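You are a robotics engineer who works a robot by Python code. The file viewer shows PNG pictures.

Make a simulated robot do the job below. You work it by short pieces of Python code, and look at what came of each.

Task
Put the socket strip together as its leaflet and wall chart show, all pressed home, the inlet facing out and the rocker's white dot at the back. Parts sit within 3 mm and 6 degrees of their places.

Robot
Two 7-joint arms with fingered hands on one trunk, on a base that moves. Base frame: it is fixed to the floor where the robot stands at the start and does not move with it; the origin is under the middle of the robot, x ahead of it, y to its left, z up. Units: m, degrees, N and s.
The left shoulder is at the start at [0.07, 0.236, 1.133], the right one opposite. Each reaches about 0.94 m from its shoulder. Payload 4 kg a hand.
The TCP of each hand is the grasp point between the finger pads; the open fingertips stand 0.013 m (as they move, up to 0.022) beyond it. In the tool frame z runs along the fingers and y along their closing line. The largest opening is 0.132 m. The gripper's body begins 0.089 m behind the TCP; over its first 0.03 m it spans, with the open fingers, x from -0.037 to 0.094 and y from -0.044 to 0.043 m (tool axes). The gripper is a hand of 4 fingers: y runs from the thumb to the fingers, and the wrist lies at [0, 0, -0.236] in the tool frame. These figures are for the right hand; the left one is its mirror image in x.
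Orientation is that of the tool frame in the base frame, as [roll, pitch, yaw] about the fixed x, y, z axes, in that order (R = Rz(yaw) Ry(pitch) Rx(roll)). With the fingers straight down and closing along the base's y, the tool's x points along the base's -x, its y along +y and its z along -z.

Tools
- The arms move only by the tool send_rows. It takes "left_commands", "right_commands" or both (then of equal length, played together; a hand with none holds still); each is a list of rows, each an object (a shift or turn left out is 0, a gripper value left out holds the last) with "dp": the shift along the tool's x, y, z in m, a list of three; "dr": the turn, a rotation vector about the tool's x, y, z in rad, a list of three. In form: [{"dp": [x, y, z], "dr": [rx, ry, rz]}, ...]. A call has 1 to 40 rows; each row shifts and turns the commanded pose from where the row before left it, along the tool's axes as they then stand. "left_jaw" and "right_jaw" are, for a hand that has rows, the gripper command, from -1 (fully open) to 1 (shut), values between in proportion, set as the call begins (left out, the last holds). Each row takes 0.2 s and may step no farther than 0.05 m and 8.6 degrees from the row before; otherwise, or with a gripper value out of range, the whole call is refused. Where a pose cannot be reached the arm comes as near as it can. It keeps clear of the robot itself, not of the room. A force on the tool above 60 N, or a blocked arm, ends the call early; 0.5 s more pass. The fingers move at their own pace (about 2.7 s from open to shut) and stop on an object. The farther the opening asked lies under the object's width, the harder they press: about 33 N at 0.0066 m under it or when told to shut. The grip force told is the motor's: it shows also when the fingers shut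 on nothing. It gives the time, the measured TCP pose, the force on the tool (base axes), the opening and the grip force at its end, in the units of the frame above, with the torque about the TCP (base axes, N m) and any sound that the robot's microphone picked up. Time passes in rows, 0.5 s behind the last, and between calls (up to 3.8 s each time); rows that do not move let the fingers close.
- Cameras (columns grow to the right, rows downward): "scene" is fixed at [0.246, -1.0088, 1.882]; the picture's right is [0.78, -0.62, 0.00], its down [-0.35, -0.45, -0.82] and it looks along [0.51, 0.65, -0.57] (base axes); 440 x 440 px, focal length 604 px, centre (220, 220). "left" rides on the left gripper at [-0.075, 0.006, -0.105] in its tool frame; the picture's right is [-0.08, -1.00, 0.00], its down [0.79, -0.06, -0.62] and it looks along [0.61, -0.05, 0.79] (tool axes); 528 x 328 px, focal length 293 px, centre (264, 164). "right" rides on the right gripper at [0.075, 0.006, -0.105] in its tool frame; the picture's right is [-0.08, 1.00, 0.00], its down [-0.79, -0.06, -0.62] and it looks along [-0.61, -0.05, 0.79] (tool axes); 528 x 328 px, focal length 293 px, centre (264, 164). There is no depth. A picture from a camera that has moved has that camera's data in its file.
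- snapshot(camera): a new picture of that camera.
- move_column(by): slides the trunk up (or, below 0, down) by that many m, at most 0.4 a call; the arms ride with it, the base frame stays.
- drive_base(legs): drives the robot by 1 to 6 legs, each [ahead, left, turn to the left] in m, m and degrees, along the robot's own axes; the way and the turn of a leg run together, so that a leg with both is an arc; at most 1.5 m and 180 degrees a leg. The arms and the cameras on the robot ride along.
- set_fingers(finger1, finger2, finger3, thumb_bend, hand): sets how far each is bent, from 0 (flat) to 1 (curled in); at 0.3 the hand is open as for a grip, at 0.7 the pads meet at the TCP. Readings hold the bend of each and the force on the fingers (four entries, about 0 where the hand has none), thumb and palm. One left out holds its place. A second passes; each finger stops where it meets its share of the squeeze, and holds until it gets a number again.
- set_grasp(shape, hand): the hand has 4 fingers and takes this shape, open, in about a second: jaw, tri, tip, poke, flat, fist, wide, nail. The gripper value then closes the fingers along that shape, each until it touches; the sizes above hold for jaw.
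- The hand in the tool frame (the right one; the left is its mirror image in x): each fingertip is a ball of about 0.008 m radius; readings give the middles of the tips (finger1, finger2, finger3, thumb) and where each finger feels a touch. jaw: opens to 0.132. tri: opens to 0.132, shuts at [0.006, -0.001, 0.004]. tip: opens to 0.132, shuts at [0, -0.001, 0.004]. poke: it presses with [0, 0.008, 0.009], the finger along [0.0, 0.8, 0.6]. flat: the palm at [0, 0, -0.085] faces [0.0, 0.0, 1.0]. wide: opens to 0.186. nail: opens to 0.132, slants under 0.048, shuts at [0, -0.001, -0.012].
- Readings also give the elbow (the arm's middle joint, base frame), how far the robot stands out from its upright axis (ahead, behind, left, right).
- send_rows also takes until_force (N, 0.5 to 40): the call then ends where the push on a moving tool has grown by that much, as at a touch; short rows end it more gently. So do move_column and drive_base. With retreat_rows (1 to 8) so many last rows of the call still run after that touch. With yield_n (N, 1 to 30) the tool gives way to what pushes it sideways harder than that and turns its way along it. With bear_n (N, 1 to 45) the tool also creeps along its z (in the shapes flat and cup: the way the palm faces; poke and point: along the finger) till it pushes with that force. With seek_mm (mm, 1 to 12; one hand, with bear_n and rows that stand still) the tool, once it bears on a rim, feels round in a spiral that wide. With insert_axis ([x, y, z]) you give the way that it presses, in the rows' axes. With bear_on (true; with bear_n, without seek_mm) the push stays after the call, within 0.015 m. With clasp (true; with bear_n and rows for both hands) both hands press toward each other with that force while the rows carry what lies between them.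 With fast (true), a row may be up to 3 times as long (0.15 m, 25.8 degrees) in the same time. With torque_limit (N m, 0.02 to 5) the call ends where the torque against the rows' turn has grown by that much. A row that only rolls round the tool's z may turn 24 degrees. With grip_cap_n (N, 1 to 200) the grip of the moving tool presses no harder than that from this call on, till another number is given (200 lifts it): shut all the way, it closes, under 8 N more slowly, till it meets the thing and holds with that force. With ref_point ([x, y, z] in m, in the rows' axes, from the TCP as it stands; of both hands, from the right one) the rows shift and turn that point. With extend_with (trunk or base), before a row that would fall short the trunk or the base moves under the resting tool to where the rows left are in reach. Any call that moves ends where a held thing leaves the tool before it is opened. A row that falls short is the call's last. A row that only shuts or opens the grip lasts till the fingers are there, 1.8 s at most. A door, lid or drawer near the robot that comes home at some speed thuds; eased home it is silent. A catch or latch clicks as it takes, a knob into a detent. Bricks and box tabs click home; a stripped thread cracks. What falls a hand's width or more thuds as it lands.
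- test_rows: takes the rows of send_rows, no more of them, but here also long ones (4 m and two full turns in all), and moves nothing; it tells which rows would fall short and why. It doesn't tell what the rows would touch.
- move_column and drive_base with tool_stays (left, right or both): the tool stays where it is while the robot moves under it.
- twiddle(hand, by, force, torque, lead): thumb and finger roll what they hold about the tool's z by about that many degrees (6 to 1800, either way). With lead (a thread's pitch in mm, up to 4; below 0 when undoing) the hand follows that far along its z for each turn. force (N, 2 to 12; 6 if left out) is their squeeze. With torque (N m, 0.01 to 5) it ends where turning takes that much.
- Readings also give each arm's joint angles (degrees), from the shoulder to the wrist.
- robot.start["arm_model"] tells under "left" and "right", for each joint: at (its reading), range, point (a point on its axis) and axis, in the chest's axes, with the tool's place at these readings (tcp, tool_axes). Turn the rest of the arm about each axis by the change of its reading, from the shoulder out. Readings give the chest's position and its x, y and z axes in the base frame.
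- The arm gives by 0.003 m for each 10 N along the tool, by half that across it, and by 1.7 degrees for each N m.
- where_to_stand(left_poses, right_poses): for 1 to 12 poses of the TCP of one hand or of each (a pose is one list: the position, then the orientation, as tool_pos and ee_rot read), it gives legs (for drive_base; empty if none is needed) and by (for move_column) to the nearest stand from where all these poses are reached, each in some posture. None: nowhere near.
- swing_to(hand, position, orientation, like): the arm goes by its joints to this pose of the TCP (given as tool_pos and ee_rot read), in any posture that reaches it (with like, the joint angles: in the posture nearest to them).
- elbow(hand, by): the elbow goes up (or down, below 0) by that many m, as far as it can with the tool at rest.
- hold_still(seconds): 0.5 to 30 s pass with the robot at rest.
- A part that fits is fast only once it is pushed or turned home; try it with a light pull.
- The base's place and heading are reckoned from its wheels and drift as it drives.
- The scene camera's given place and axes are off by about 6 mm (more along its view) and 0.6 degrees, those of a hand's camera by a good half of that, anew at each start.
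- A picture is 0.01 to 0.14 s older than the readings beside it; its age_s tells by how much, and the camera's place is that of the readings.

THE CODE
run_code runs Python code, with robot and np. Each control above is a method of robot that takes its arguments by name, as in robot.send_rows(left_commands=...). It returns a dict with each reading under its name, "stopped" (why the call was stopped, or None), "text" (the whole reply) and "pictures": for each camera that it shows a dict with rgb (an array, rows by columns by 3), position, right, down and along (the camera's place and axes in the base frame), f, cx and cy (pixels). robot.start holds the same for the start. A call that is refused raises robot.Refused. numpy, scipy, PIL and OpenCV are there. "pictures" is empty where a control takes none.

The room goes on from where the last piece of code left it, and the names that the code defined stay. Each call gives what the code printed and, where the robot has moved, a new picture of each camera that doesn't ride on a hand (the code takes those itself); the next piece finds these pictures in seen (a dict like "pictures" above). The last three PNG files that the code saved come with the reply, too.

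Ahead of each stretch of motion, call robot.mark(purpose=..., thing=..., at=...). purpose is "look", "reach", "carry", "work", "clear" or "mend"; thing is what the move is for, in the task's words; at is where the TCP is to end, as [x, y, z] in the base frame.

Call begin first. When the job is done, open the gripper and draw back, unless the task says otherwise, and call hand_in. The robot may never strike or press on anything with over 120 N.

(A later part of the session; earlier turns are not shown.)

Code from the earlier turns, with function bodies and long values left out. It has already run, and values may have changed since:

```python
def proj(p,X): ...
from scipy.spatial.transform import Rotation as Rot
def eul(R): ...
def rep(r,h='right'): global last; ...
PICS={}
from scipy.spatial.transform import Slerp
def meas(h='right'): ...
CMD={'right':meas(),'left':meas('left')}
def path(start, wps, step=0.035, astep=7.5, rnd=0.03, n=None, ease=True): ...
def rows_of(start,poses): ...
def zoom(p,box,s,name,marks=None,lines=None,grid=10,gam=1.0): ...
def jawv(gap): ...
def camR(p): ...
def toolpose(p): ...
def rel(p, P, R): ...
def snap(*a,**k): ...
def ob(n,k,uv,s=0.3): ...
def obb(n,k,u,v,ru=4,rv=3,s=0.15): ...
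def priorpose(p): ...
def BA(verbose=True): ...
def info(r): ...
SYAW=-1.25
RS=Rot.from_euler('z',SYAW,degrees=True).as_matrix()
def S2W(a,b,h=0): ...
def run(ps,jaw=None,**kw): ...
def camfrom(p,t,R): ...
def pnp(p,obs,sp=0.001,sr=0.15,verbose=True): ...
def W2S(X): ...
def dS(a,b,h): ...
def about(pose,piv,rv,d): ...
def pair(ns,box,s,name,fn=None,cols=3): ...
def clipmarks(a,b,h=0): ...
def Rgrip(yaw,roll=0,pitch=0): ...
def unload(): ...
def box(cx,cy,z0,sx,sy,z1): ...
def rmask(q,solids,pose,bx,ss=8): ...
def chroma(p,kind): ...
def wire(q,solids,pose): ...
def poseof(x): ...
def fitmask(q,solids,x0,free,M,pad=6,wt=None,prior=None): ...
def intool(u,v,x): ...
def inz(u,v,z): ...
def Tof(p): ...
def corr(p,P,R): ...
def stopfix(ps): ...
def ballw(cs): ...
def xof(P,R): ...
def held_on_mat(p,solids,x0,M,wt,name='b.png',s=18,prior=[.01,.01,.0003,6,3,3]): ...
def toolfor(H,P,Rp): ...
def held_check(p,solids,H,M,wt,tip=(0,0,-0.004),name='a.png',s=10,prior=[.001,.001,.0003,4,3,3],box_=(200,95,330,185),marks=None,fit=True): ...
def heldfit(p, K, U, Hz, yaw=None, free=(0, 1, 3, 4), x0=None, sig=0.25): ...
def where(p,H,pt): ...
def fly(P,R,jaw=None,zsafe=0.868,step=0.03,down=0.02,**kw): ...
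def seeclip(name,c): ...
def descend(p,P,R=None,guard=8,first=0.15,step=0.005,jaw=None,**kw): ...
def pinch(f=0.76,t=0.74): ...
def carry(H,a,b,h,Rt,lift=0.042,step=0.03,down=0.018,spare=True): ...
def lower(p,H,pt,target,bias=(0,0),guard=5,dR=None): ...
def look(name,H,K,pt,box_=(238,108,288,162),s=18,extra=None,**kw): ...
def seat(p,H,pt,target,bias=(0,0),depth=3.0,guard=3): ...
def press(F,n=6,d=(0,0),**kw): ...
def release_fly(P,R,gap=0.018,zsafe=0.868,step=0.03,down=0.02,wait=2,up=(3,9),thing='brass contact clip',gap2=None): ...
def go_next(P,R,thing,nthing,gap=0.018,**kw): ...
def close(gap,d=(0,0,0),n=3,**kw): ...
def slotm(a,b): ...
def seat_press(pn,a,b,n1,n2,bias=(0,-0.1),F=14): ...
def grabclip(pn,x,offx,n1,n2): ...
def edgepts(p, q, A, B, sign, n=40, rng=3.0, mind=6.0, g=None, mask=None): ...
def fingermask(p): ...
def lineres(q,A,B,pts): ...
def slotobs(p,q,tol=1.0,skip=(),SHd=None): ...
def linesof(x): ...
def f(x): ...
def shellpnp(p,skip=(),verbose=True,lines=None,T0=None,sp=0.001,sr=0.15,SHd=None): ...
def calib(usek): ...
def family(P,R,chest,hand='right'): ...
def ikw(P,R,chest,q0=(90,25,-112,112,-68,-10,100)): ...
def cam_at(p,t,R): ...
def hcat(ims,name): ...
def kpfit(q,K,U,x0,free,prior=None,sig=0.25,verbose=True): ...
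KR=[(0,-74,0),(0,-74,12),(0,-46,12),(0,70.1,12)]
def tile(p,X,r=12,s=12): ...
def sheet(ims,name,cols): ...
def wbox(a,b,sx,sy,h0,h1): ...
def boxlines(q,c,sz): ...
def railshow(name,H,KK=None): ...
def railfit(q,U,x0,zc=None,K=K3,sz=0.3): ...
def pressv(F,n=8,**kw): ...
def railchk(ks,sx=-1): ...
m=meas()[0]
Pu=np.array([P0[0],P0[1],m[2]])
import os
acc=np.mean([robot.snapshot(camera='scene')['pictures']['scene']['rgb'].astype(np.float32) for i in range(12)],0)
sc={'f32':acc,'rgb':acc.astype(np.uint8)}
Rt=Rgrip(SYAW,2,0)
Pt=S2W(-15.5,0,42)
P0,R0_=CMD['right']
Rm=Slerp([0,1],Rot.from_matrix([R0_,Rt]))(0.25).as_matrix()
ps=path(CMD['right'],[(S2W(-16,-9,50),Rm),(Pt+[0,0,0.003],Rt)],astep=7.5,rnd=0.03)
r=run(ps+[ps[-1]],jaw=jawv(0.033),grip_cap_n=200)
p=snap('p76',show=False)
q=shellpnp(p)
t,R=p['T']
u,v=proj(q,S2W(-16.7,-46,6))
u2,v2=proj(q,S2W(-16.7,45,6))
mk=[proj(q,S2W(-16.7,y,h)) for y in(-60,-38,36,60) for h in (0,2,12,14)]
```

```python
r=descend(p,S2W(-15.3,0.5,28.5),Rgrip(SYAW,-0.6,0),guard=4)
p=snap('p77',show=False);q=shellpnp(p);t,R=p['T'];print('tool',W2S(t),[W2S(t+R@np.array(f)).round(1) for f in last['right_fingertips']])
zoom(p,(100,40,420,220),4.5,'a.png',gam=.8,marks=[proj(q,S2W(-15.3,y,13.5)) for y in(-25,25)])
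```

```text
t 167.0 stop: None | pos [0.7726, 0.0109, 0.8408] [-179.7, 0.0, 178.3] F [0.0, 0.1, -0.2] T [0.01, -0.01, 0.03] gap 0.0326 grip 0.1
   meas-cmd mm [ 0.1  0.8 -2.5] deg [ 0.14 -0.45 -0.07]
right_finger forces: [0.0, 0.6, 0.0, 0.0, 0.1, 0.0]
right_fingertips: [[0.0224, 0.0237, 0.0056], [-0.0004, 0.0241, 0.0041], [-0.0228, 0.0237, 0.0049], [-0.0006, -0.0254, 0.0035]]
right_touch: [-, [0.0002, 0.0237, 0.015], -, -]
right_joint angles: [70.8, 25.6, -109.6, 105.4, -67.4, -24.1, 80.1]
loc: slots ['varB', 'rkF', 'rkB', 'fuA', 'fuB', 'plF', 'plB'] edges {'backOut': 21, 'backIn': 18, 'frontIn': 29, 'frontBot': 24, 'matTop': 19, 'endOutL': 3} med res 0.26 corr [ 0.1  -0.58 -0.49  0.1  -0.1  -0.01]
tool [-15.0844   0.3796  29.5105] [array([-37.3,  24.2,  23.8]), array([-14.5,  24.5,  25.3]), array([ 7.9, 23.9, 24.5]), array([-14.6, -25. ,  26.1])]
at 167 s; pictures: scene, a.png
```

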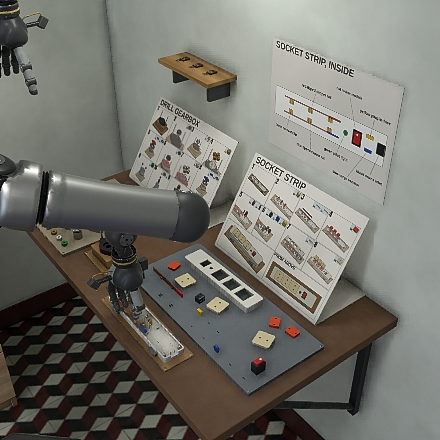

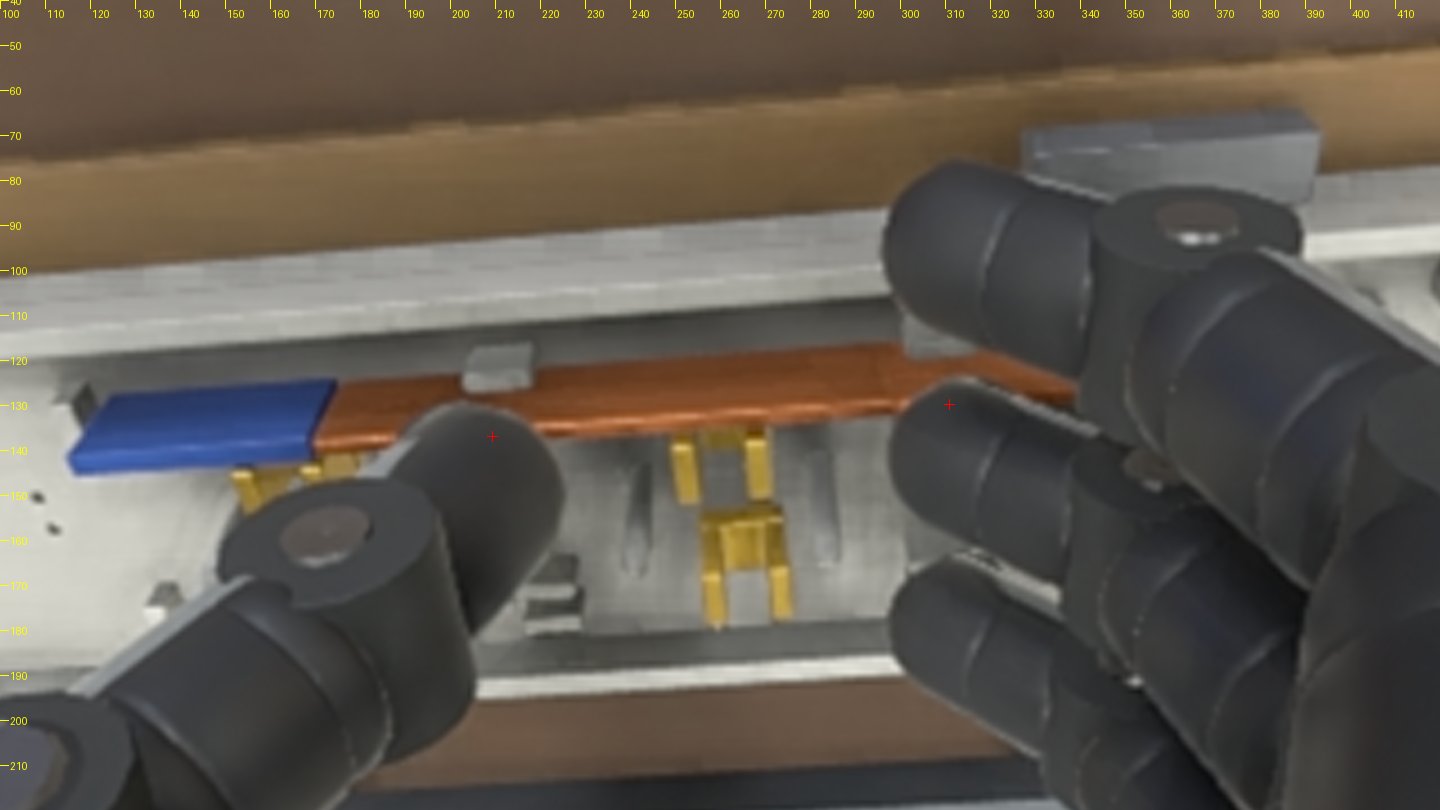

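```python
r=press(36,10,d=(-0.5,0))
p=snap('p78',show=False);q=shellpnp(p);t,R=p['T'];print('tool',W2S(t),[W2S(t+R@np.array(f)).round(1) for f in last['right_fingertips']])
def railside(ks,x=-16.4,ys=(-38,0),name='b.png'):
    ims=[]
    for k in ks:
        pp=PICS[k];q=pp['q']
        for y in ys:
            mk=[proj(q,S2W(x,y,h)) for h in (0,2,12,14)];u,v=np.mean(mk,0)
            ims.append(zoom(pp,(int(u)-14,int(v)-16,int(u)+14,int(v)+16),14,None,gam=.7,grid=5,marks=mk))
    hcat(ims,name)
zoom(p,(100,40,420,220),4.5,'a.png',gam=.8);railside(['p77','p78'])
```

```text
t 169.5 stop: None | pos [0.7741, 0.0154, 0.8349] [-179.9, 0.2, 178.4] F [0.2, 4.1, 37.1] T [-0.02, 0.11, -0.05] gap 0.0293 grip 1.0
   meas-cmd mm [ 2.1  5.3 -8.4] deg [ 0.33 -0.66  0.03]
right_mean force: [-1.08, 1.08, 31.51]
right_finger forces: [0.1, 15.3, 0.1, 0.0, 21.4, 0.0]
right_fingertips: [[0.023, 0.0236, 0.0048], [0.0002, 0.0159, 0.0012], [-0.023, 0.0228, 0.0045], [-0.0003, -0.0131, -0.0016]]
right_touch: [-, [0.0019, 0.0132, 0.0081], -, [0.0019, -0.0123, 0.009]]
right_joint angles: [70.1, 25.1, -109.5, 103.7, -66.6, -24.2, 78.6]
loc: slots ['rkF', 'rkB', 'fuA', 'fuB', 'plF', 'plB'] edges {'backOut': 18, 'backIn': 16, 'frontIn': 27, 'frontBot': 25, 'matTop': 11} med res 0.26 corr [-0.31 -0.69 -0.32 -0.01 -0.03  0.06]
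tool [-13.4547   4.4455  24.1151] [array([-36.4,  28.1,  19.1]), array([-13.6,  20.3,  22.9]), array([ 9.6, 27.2, 19.7]), array([-13.2,  -8.7,  25.8])]
at 170 s; pictures: scene, a.png, b.png
```

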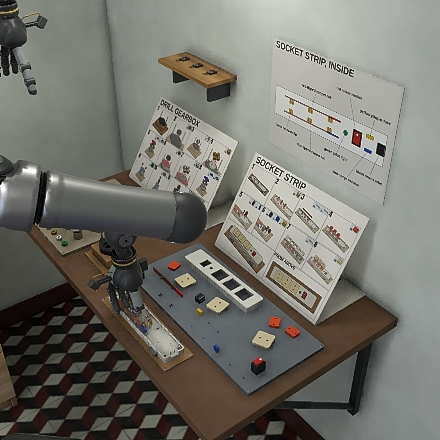

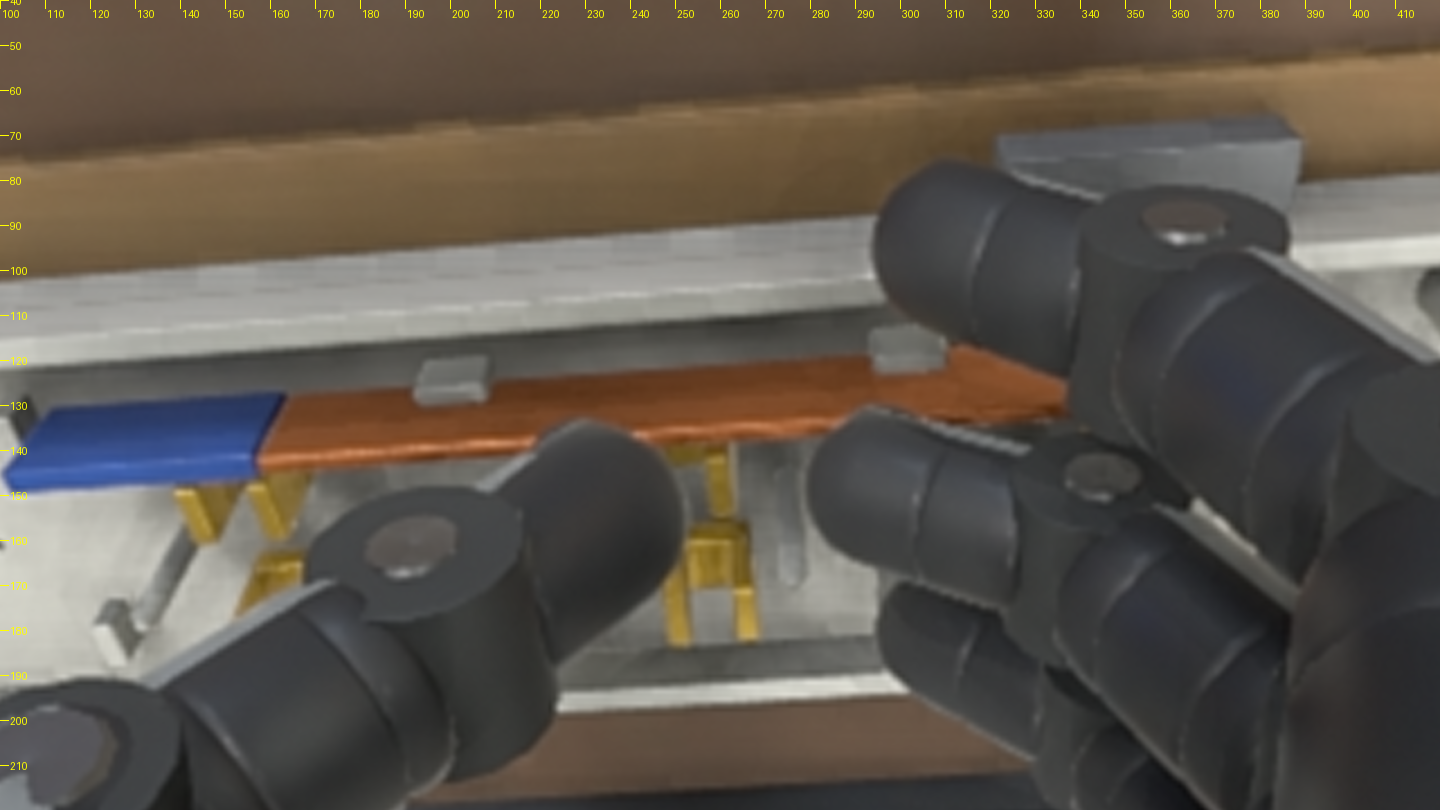

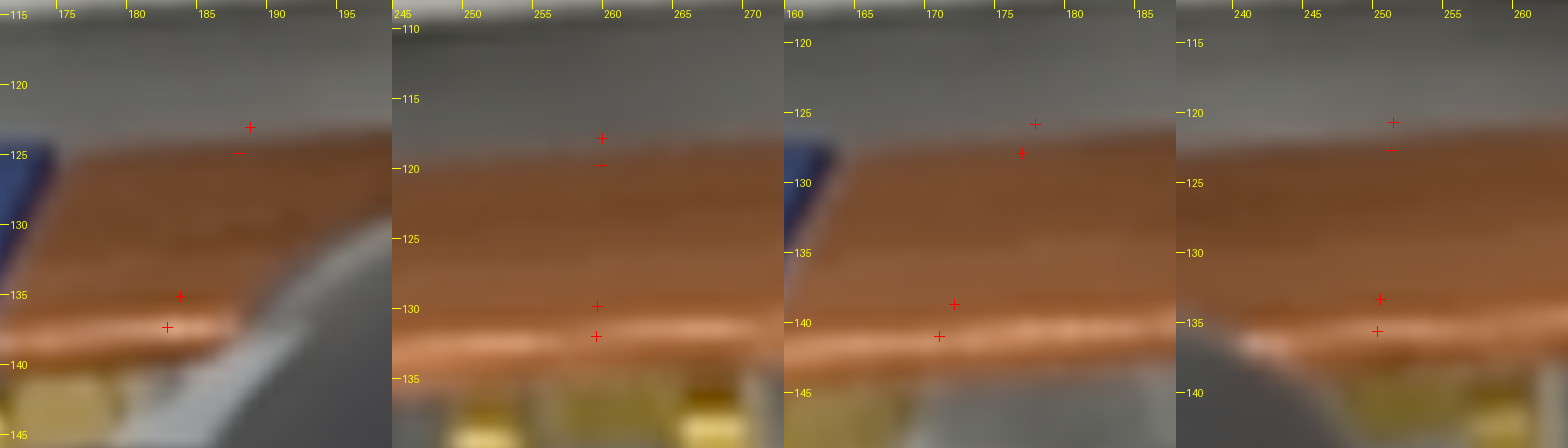

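```python
P0,R0_=CMD['right'];m=meas()[0];Pu=np.array([P0[0],P0[1],m[2]])
Rt=Rgrip(SYAW-90,7,0);Pt=S2W(128.9,80.9,42)
ps=[(Pu+[0,0,-0.004],R0_),(Pu+[0,0,0.003],R0_),(Pu+[0,0,0.014],R0_)]
Rm=Slerp([0,1],Rot.from_matrix([R0_,Rt]))([0.08,0.9]).as_matrix()
ps+=path(ps[-1],[(S2W(-10,4,62),Rm[0]),(S2W(120,76,64),Rm[1]),(Pt,Rt)],rnd=0.02,step=0.03);ps+=[ps[-1]]
tr=robot.test_rows(right_commands=rows_of(CMD['right'],ps));print(len(ps),tr['text'][:600])
```

```text
18 every row is in reach
right fingertips at the last pose, as now bent (base frame): [[0.941, 0.112, 0.848], [0.933, 0.089, 0.851], [0.94, 0.066, 0.848], [0.904, 0.089, 0.851]]
at 170 s; pictures: scene
```

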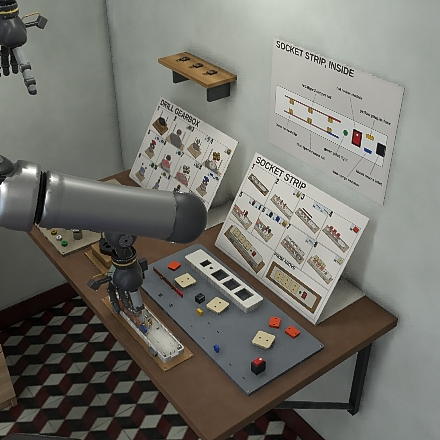

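```python
robot.mark(purpose='reach',thing='red-tipped rail',at=[float(v) for v in S2W(128.9,80.9,18)])
r=run(ps[:3]+ps[3:],jaw=jawv(0.033)) if False else None
r=run(ps[:4]);
r=run(ps[4:],jaw=jawv(0.013));info(r)
p=snap('p79',show=False);t,R=priorpose(p);q=cam_at(p,t,R);p['T']=(t,R);p['q']=q
print('tool',W2S(t),eul(R@np.diag([-1.,1,-1]))-[0,0,SYAW])
mk=[proj(q,S2W(128.9,55.9+k[1],k[2]-0.3)) for k in KR]+[proj(q,S2W(128.9,55.9+70.1,-0.3))]
zoom(p,(0,0,528,328),2.5,'a.png',gam=.8,grid=20,marks=mk);print(np.round(mk,1))
```

```text
t 171.6 stop: None | pos [0.7723, 0.0136, 0.8541] [-179.5, -0.2, 176.3] F [0.9, -0.3, -0.2] T [0.0, 0.03, 0.0] gap 0.0318 grip 0.1
   meas-cmd mm [-1.5  2.2 -2.3] deg [-0.2  -0.09  0.17]
t 175.4 stop: None | pos [0.9179, 0.0877, 0.8505] [172.9, 0.0, 89.0] F [-0.3, 0.6, 0.3] T [-0.01, -0.02, -0.02] gap 0.012 grip 0.1
   meas-cmd mm [-0.4 -0.2 -2.3] deg [-0.   -0.1   0.25]
right_finger forces: [0.0, 0.1, 0.1, 0.0, 0.0, 0.0]
right_fingertips: [[0.0235, 0.0141, 0.0052], [0.0001, 0.0144, 0.0048], [-0.0233, 0.0137, 0.0061], [-0.0002, -0.0161, 0.0046]]
right_joint angles: [66.3, 11.6, -93.8, 75.0, -71.5, -26.5, 151.4]
tool [128.5904  81.1277  39.7747] [  7.1259  -0.0608 -89.7128]
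[[265.2 228.1]
 [267.3 240.8]
 [264.5 214.7]
 [245.   30.6]
 [243.1  24.3]]
at 175 s; pictures: scene, a.png
```

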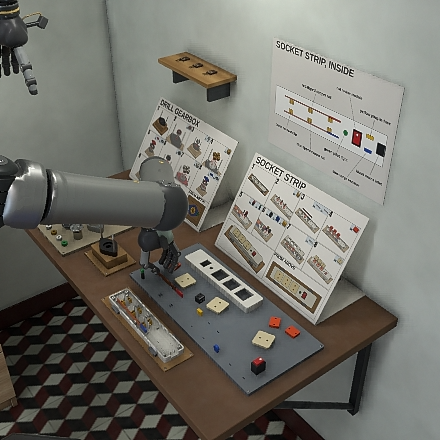

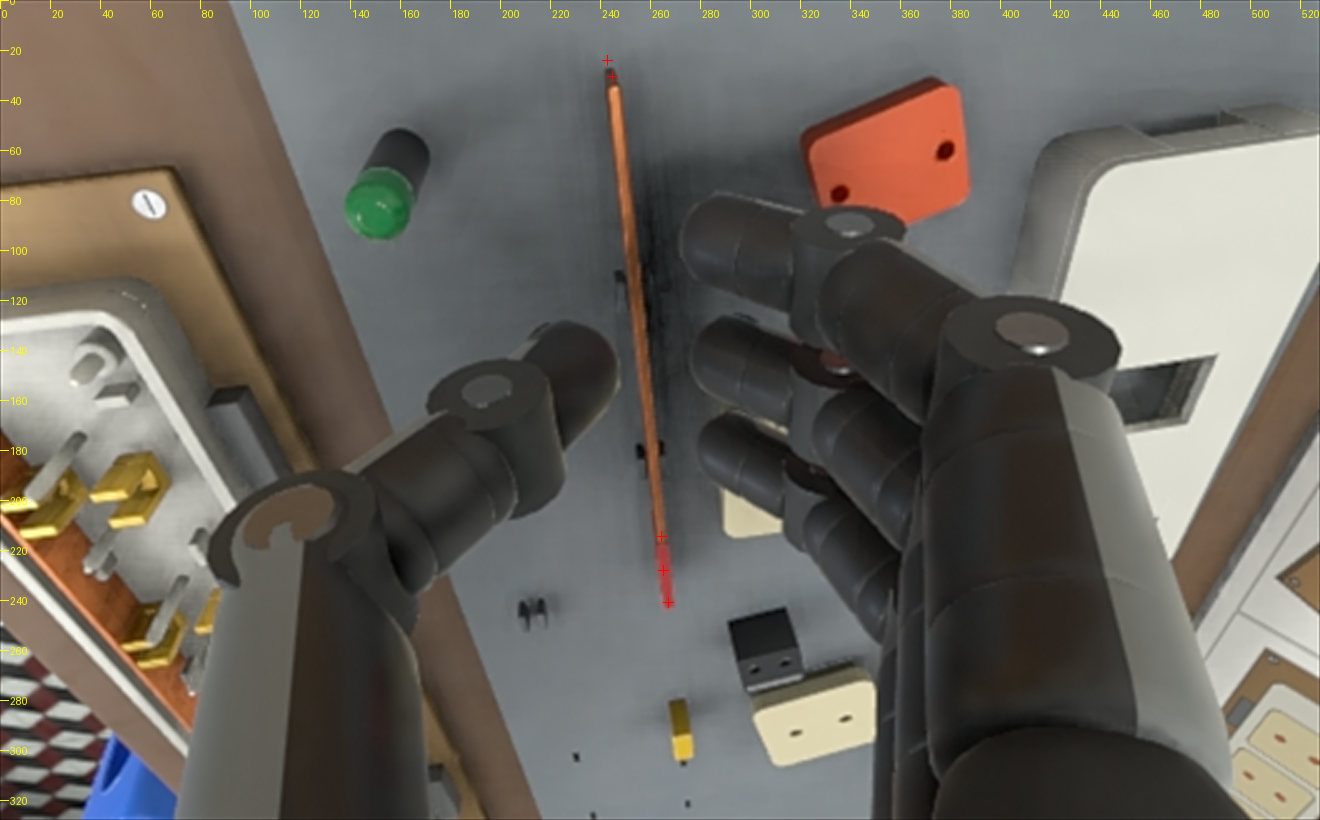

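```python
hcat([zoom(p,(230,15,260,50),16,None,gam=.8,grid=5),zoom(p,(250,208,282,250),14,None,gam=.8,grid=5),zoom(p,(238,100,272,135),14,None,gam=.6,grid=5)],'b.png')
```

```text
at 175 s; pictures: b.png
```

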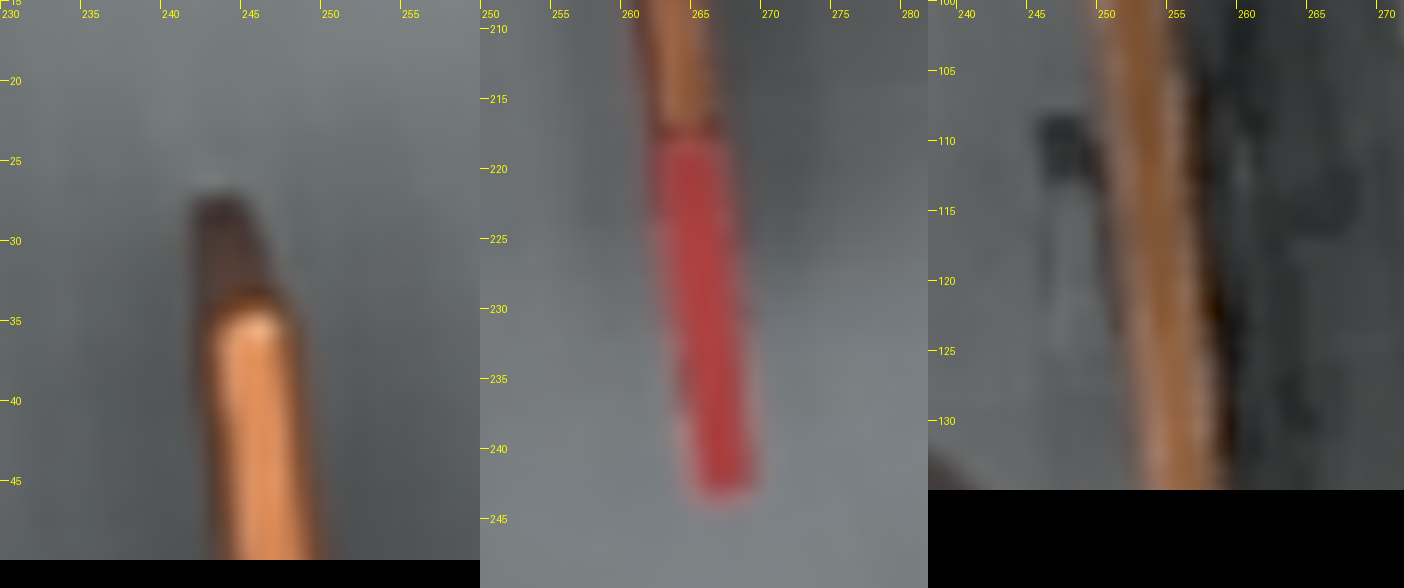

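```python
KR2=[(0,70.1,0),(0,70.1,12.4),(0,-46,12.6),(0,-74,12.6)]
U79=[(243.6,27.0),(245.5,34.0),(264.7,217.8),(267.5,243.8)]
x=kpfit(q,KR2,U79,np.r_[S2W(128.9,55,-0.3),0,0,SYAW],[0,1,2,5])
xr=x.copy();Pr,Rr=poseof(xr)
G=Pr+Rr@np.array([0,0.024,0.0183]);print(W2S(G))
r=descend(p,G,Rgrip(xr[5]-90,7,0),guard=5)
p=snap('p80',show=False);t,R=priorpose(p);q=cam_at(p,t,R);p['T']=(t,R);p['q']=q
print('tool',W2S(t),eul(R@np.diag([-1.,1,-1]))-[0,0,SYAW])
mk=list(proj(q,Pr+np.array(KR2)/1000@Rr.T));print(np.round(mk,1))
zoom(p,(140,0,400,300),3.5,'a.png',gam=.8,marks=mk)
hcat([zoom(p,(230,10,260,50),16,None,gam=.8,grid=5,marks=mk),zoom(p,(253,228,285,275),14,None,gam=.8,grid=5,marks=mk)],'b.png')
```

```text
fit: shell [128.81  54.97   1.  ] ang [ 0.    0.   -0.07] res [-0.   0.1  0.  -0.1  0.   0.  -0.  -0. ]
[128.8453  78.9667  19.297 ]
t 177.1 stop: None | pos [0.919, 0.0865, 0.8285] [173.0, 0.1, 88.4] F [-0.8, -0.3, -0.5] T [-0.02, -0.01, -0.02] gap 0.012 grip 0.1
   meas-cmd mm [ 0.5  0.8 -3.8] deg [-0.16 -0.12  0.01]
right_finger forces: [0.1, 0.0, 0.1, 0.1, 0.0, 0.1]
right_fingertips: [[0.0235, 0.0141, 0.0052], [0.0001, 0.0144, 0.0048], [-0.0233, 0.0137, 0.0061], [-0.0002, -0.0161, 0.0046]]
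right_joint angles: [64.6, 11.0, -94.7, 72.2, -68.9, -27.0, 149.4]
tool [129.3816  79.3752  18.3621] [  6.9851  -0.1098 -90.2668]
[[243.7  35.2]
 [246.   43.9]
 [268.8 242.1]
 [271.8 268.3]]
at 177 s; pictures: scene, a.png, b.png
```

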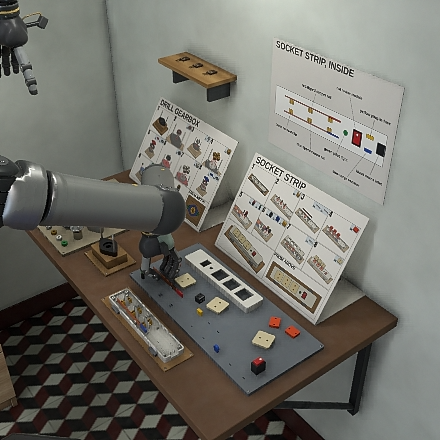

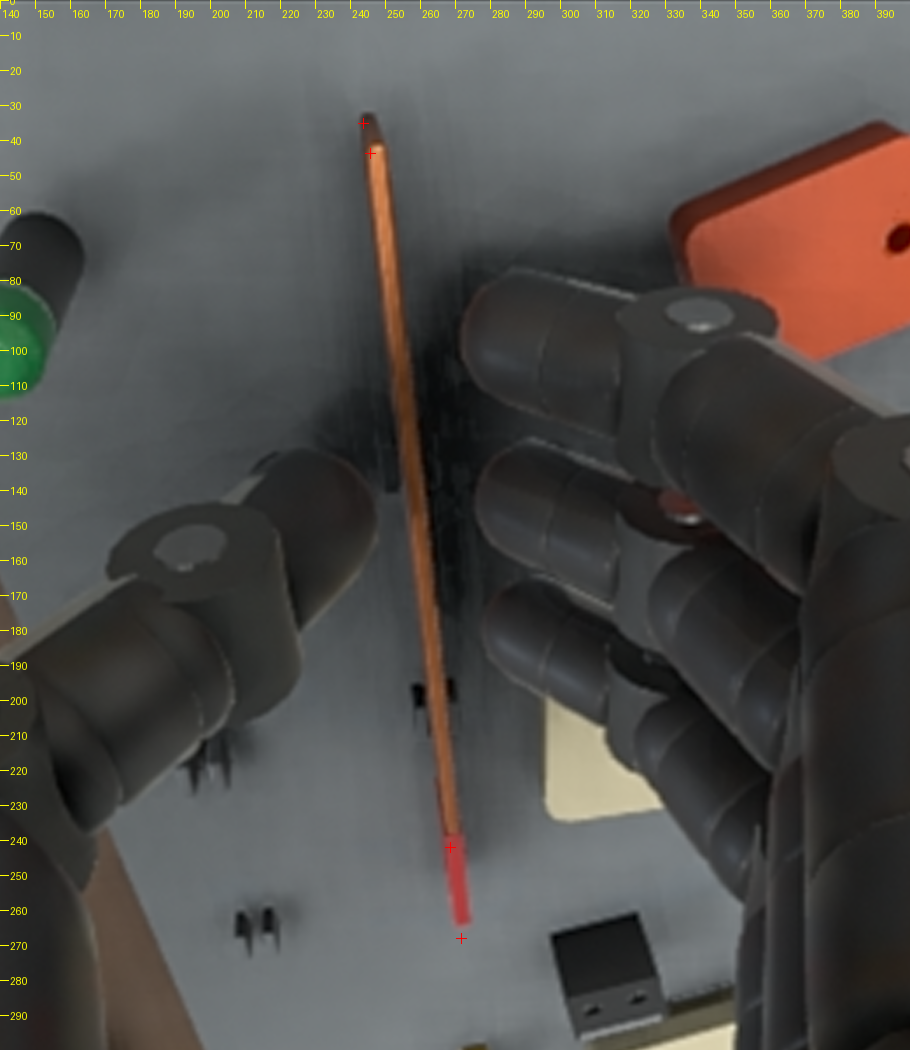

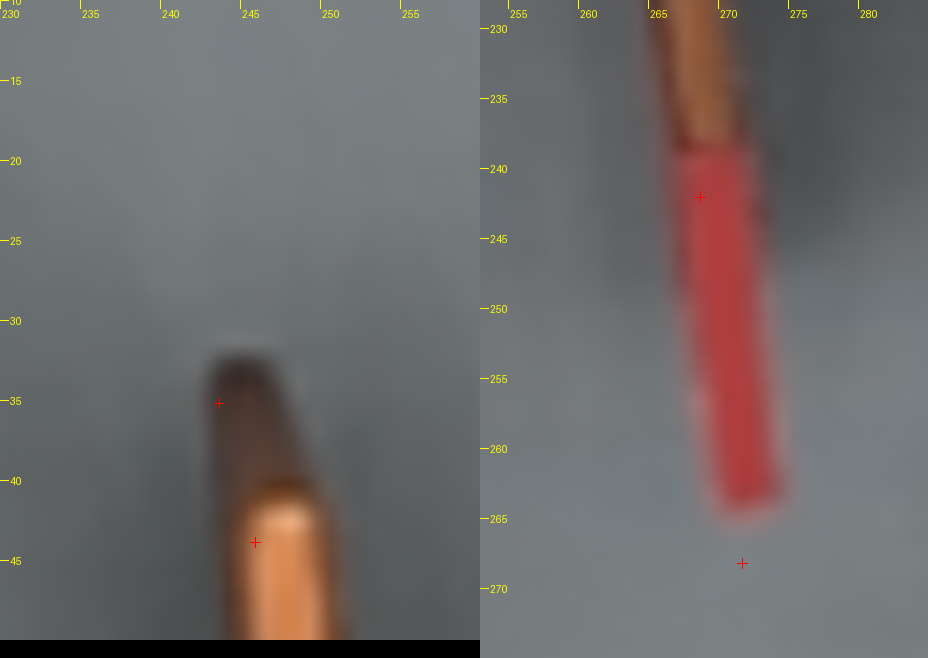

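```python
U80=[(245.2,32.0),(247.8,40.9),(269.7,238.6),(272,264.6)]
x=kpfit(q,KR2,U80,xr,[0,1,2,5]);Pr,Rr=poseof(x)
print('TCP in rail frame',(Rr.T@(t-Pr)*1000).round(2))
# the same measure for the blue rail as it was held, with this rail model
pp=PICS['p67'];xx=kpfit(pp['q'],[(0,-74,0),(0,-74,12.6),(0,70.1,12.4)],[(245.1,25.2),(249.0,35.8),(269.4,261.0)],np.r_[S2W(-15,0,8),0,0,SYAW],[0,1,2,4,5]);print(W2S(pp['T'][0]))
pp=PICS['p70'];xx=kpfit(pp['q'],[(0,-74,12.6),(0,-46,12.6),(0,70.1,12.4)],[(242.4,28),(248.5,95.2),(267.2,248.5)],np.r_[S2W(-15,0,2),0,0,SYAW],[0,1,2,5])
```

```text
fit: shell [129.6   55.44  -1.26] ang [ 0.    0.   -0.14] res [ 0.1  0.3 -0.1 -0.3 -0.3 -0.1  0.3  0.1]
TCP in rail frame [-0.28 23.93 19.62]
fit: shell [-14.82  -0.35   8.1 ] ang [ 0.    0.28 -0.26] res [ 0.1  0.5 -0.1 -0.5  0.   0. ]
[-14.7021 -25.3526  25.0555]
fit: shell [-15.03   0.16   0.94] ang [0.  0.  0.3] res [-0.7 -0.2  1.   0.4 -0.3 -0.2]
at 177 s; pictures: none, as the robot has not moved
```

```python
P0,R0_=CMD['right']
r=run([(P0+dS(0,0,-1.4),R0_)]*4,jaw=1,grip_cap_n=20);info(r)
p=snap('p81',show=False);t,R=priorpose(p);q=cam_at(p,t,R);p['T']=(t,R);p['q']=q
mk=list(proj(q,Pr+np.array(KR2)/1000@Rr.T));print(np.round(mk,1))
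zoom(p,(140,0,400,300),3.5,'a.png',gam=.8,marks=mk)
hcat([zoom(p,(230,15,260,55),16,None,gam=.8,grid=5),zoom(p,(253,228,285,275),14,None,gam=.8,grid=5)],'b.png')
```

```text
t 178.4 stop: None | pos [0.9177, 0.0869, 0.8289] [173.0, 0.1, 88.4] F [0.1, 0.7, 0.5] T [-0.01, 0.03, 0.01] gap 0.0002 grip 20.1
   meas-cmd mm [-0.8  1.2 -2. ] deg [-0.16 -0.12  0.01]
right_mean force: [0.04, -0.18, 0.37]
right_finger forces: [6.1, 5.1, 6.3, 0.1, 16.8, 0.1]
right_fingertips: [[0.0233, 0.0065, 0.0053], [0.0001, 0.0061, 0.0052], [-0.0228, 0.0065, 0.0057], [0.0001, -0.0073, 0.0035]]
right_touch: [[0.0223, 0.0016, 0.0054], [0.0002, 0.0009, 0.0048], [-0.0231, 0.0007, 0.0047], [0.0003, -0.0004, 0.0049]]
right_joint angles: [64.5, 11.1, -94.7, 72.4, -68.9, -27.1, 149.5]
[[249.1  32.7]
 [251.8  41.1]
 [271.9 238.7]
 [274.6 264.9]]
at 178 s; pictures: scene, a.png, b.png
```

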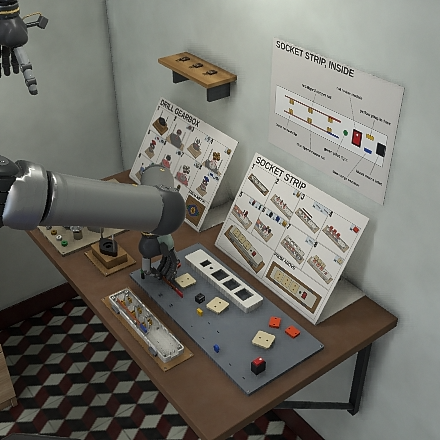

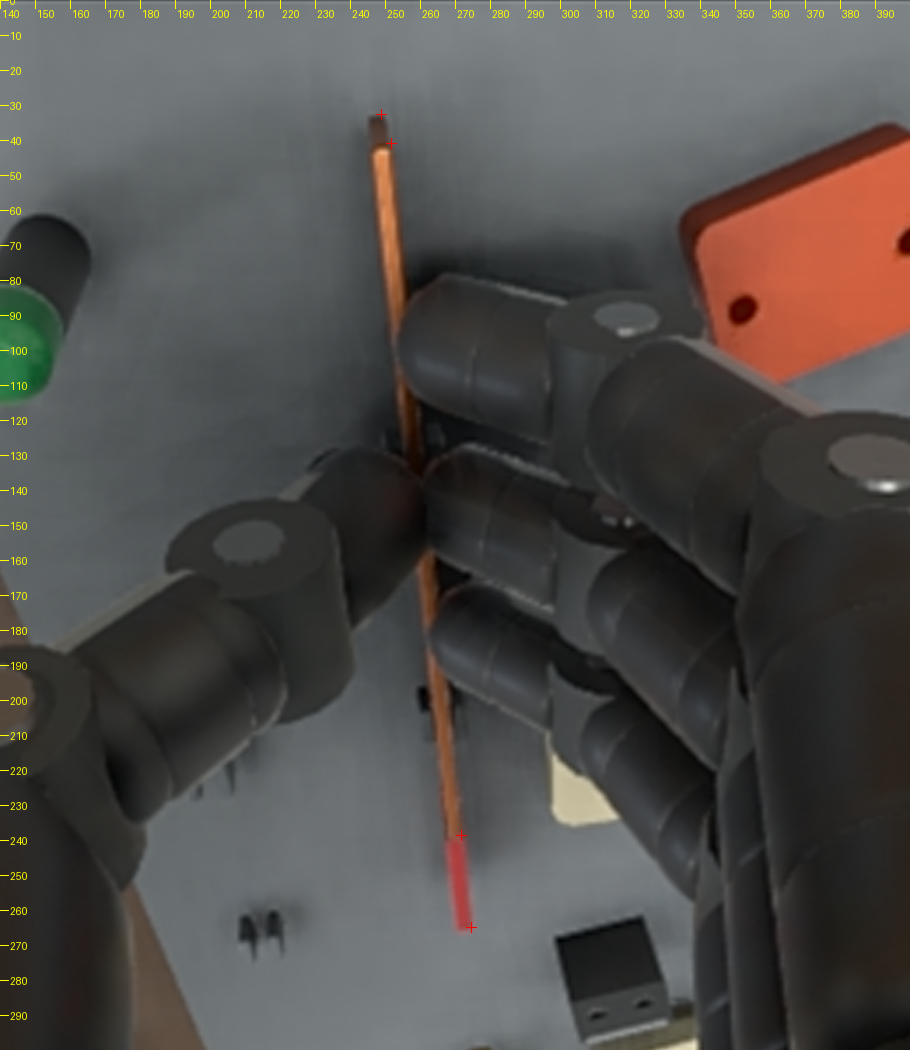

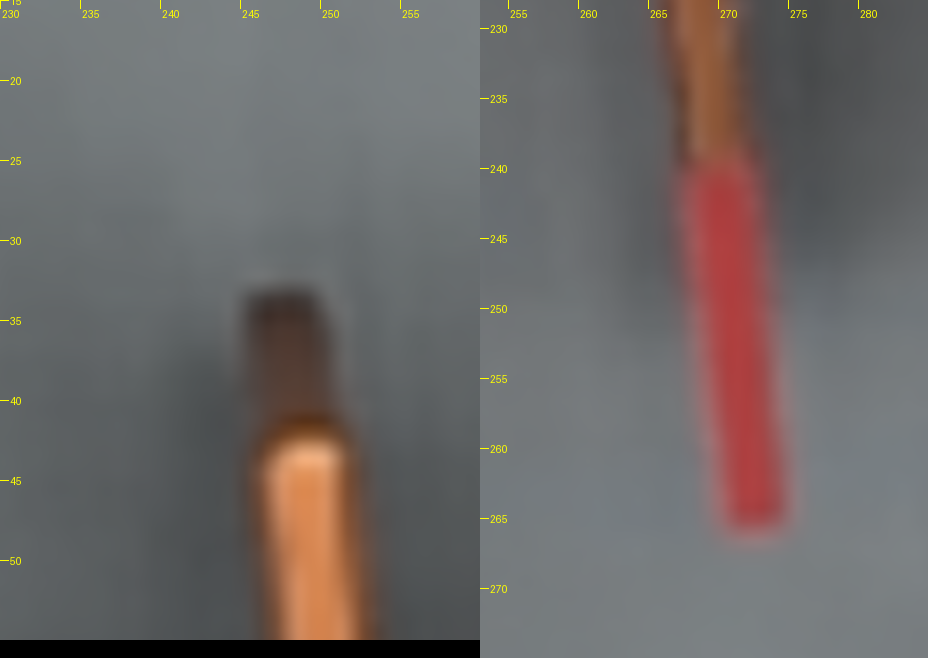

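```python
U81=[(247.7,33.0),(249.2,42.0),(270,239.6),(272.6,266.2)]
x=kpfit(q,KR2,U81,x,[0,1,2,4,5]);Pr,Rr=poseof(x);print('TCP in rail frame',(Rr.T@(t-Pr)*1000).round(2))
H=(R.T@(Pr-t),R.T@Rr)
Pt,Rt=toolfor(H,S2W(16.0,0,18.5),RS);print(eul(Rt@np.diag([-1.,1,-1]))-[0,0,SYAW])
P0,R0_=CMD['right']
robot.mark(purpose='carry',thing='red-tipped rail',at=[float(v) for v in S2W(15.5,24,20)])
ps=[(P0+[0,0,0.003],R0_),(P0+[0,0,0.008],R0_)]
ps+=path(ps[-1],[(P0+[0,-0.004,0.041],R0_),(np.array([Pt[0],Pt[1],P0[2]+0.041]),Rt),(Pt+[0,0,0.002],Rt)],step=0.025,rnd=0.018);ps+=[ps[-1]]
print(robot.test_rows(right_commands=rows_of(CMD['right'],ps))['text'][:300])
r=run(ps);info(r)
KK=[KR2[0],KR2[1],KR2[2],KR2[3]]
p=railshow('p82',H,KK)
```

```text
fit: shell [128.82  55.45  -0.66] ang [ 0.   -1.97 -0.3 ] res [ 0.   0.2 -0.  -0.2 -0.1  0.2  0.1 -0.2]
TCP in rail frame [-0.42 24.15 18.71]
[  5.0702  -0.152  -89.9926]
every row is in reach
right fingertips at the last pose, as now bent (base frame): [[0.81, 0.057, 0.843], [0.81, 0.034, 0.843], [0.809, 0.011, 0.843], [0.795, 0.035, 0.843]]
t 181.3 stop: None | pos [0.803, 0.0327, 0.849] [174.8, 0.3, 88.9] F [-0.6, -0.5, -0.6] T [0.02, 0.01, 0.01] gap 0.0002 grip 19.3
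   meas-cmd mm [-0.8 -0.9 -1. ] deg [-0.15 -0.13  0.14]
right_finger forces: [6.4, 5.2, 6.6, 0.1, 17.4, 0.1]
right_fingertips: [[0.0233, 0.0065, 0.0053], [0.0001, 0.0061, 0.0052], [-0.0228, 0.0065, 0.0057], [0.0001, -0.0073, 0.0035]]
right_touch: [[0.023, 0.0008, 0.0045], [-0.0001, -0.0003, 0.0046], [-0.0226, 0.0001, 0.0057], [-0.0007, -0.0023, 0.0053]]
right_joint angles: [67.0, 23.5, -102.4, 102.4, -72.0, -30.6, 168.4]
loc: slots ['varA', 'varB', 'rkF', 'rkB', 'fuA', 'fuB', 'plB'] edges {'backOut': 30, 'backIn': 25, 'frontIn': 24, 'matTop': 21} med res 0.26 corr [ 0.11  0.34 -1.56 -0.07 -0.32  0.11]
tool [15.13 23.83 37.04] [  5.54  -0.39 -89.69]
[[247.7, 33.2], [249.2, 41.8], [269.9, 239.8], [272.7, 266.0]] [array([15.5, 69.7, 18.1]), array([15.4, 69.8, 30.5]), array([ 16. , -46.3,  31.2]), array([ 16.1, -74.3,  31.3])]
at 181 s; pictures: scene, a.png, b.png
```

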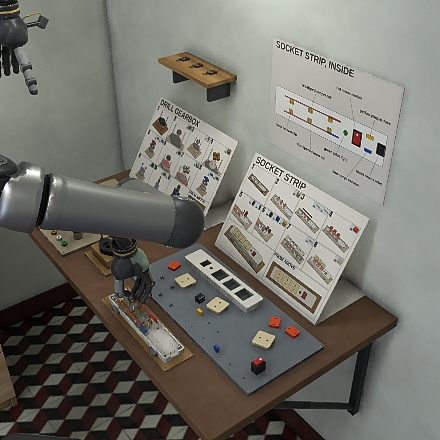

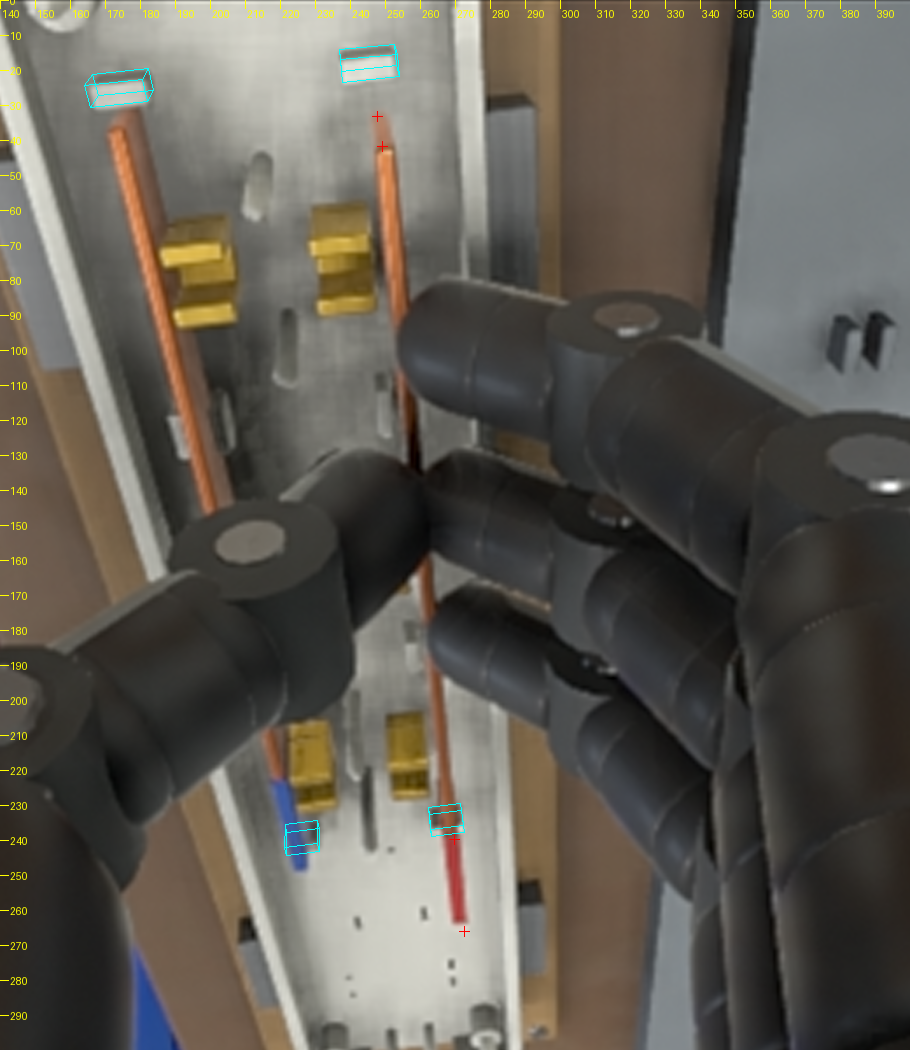

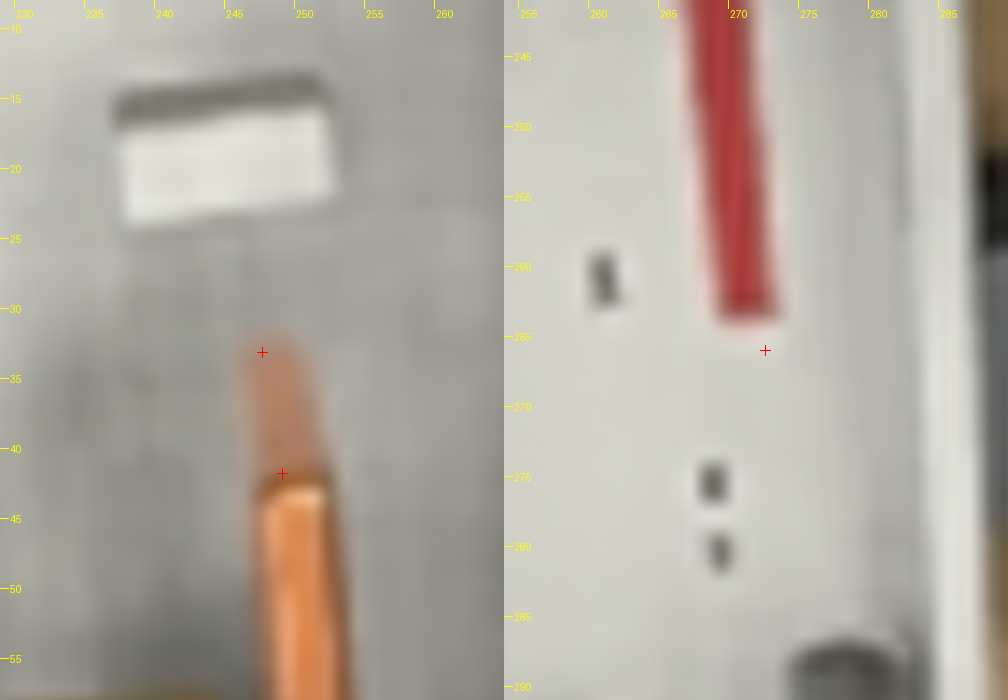

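```python
t,R=p['T'];q=p['q']
K3r=[KR2[0],KR2[1],KR2[3]]
def refit(p,H,U,K=K3r,yc=24,sz=0.3):
    t,R=p['T'];P_,R_=railfit(p['q'],U,xof(t+R@H[0],R@H[1]),(yc,where(p,H,(0,yc/1000,0))[2]),K=K,sz=sz)
    return (R.T@(P_-t),R.T@R_),xof(P_,R_)[3:]-[0,0,SYAW]
H,ang=refit(p,H,[(248.4,32.2),(250.0,42.2),(271.3,264.0)])
r=lower(p,H,(0,0,0),(16.0,0,8.3),dR=(-ang[0],-ang[1]*0.7,-ang[2]),guard=3)
p=railshow('p83',H,KK)
```

```text
ang [ 0.74 -0.61 -0.09] res [ 0.   0.4 -0.  -0.4 -0.  -0.1]
   (0, -74, 0) [ 15.52 -73.98  17.16]
   (0, -50, 0) [ 15.56 -49.99  17.47]
   (0, -25, 0) [ 15.59 -24.99  17.79]
   (0, 25, 0) [15.67 25.01 18.43]
   (0, 70, 0) [15.74 70.   19.01]
   (0, -25, 12) [ 15.47 -25.14  29.79]
shift [ 0.37 -0.01 -9.81]
t 182.5 stop: None | pos [0.8026, 0.0342, 0.8377] [175.1, 0.7, 88.9] F [-0.1, 0.4, 0.4] T [0.02, 0.0, -0.01] gap 0.0002 grip 20.2
   meas-cmd mm [-1.6  0.3 -2.2] deg [ 0.18 -0.26  0.05]
right_finger forces: [6.3, 5.0, 6.7, 0.0, 17.4, 0.1]
right_fingertips: [[0.0233, 0.0065, 0.0053], [0.0001, 0.0061, 0.0052], [-0.0228, 0.0065, 0.0057], [0.0001, -0.0073, 0.0035]]
right_touch: [[0.0223, 0.0009, 0.0053], [0.0001, 0.0009, 0.005], [-0.0233, -0.0002, 0.0063], [-0.0006, -0.0016, 0.0048]]
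right_joint angles: [66.0, 22.8, -102.9, 100.5, -71.1, -30.8, 167.1]
loc: slots ['varA', 'varB', 'rkF', 'rkB', 'fuA', 'fuB', 'plB'] edges {'backOut': 30, 'backIn': 27, 'frontIn': 26, 'matTop': 20} med res 0.25 corr [ 0.09  0.48 -0.39 -0.02 -0.29  0.17]
tool [14.76 25.07 26.34] [  5.17  -0.74 -89.64]
[[248.4, 32.6], [250.0, 41.8], [268.8, 238.3], [271.3, 263.9]] [array([15.2, 71.2,  8. ]), array([15.2, 71.1, 20.4]), array([ 15.1, -44.9,  19.8]), array([ 15.1, -72.9,  19.7])]
at 183 s; pictures: scene, a.png, b.png
```

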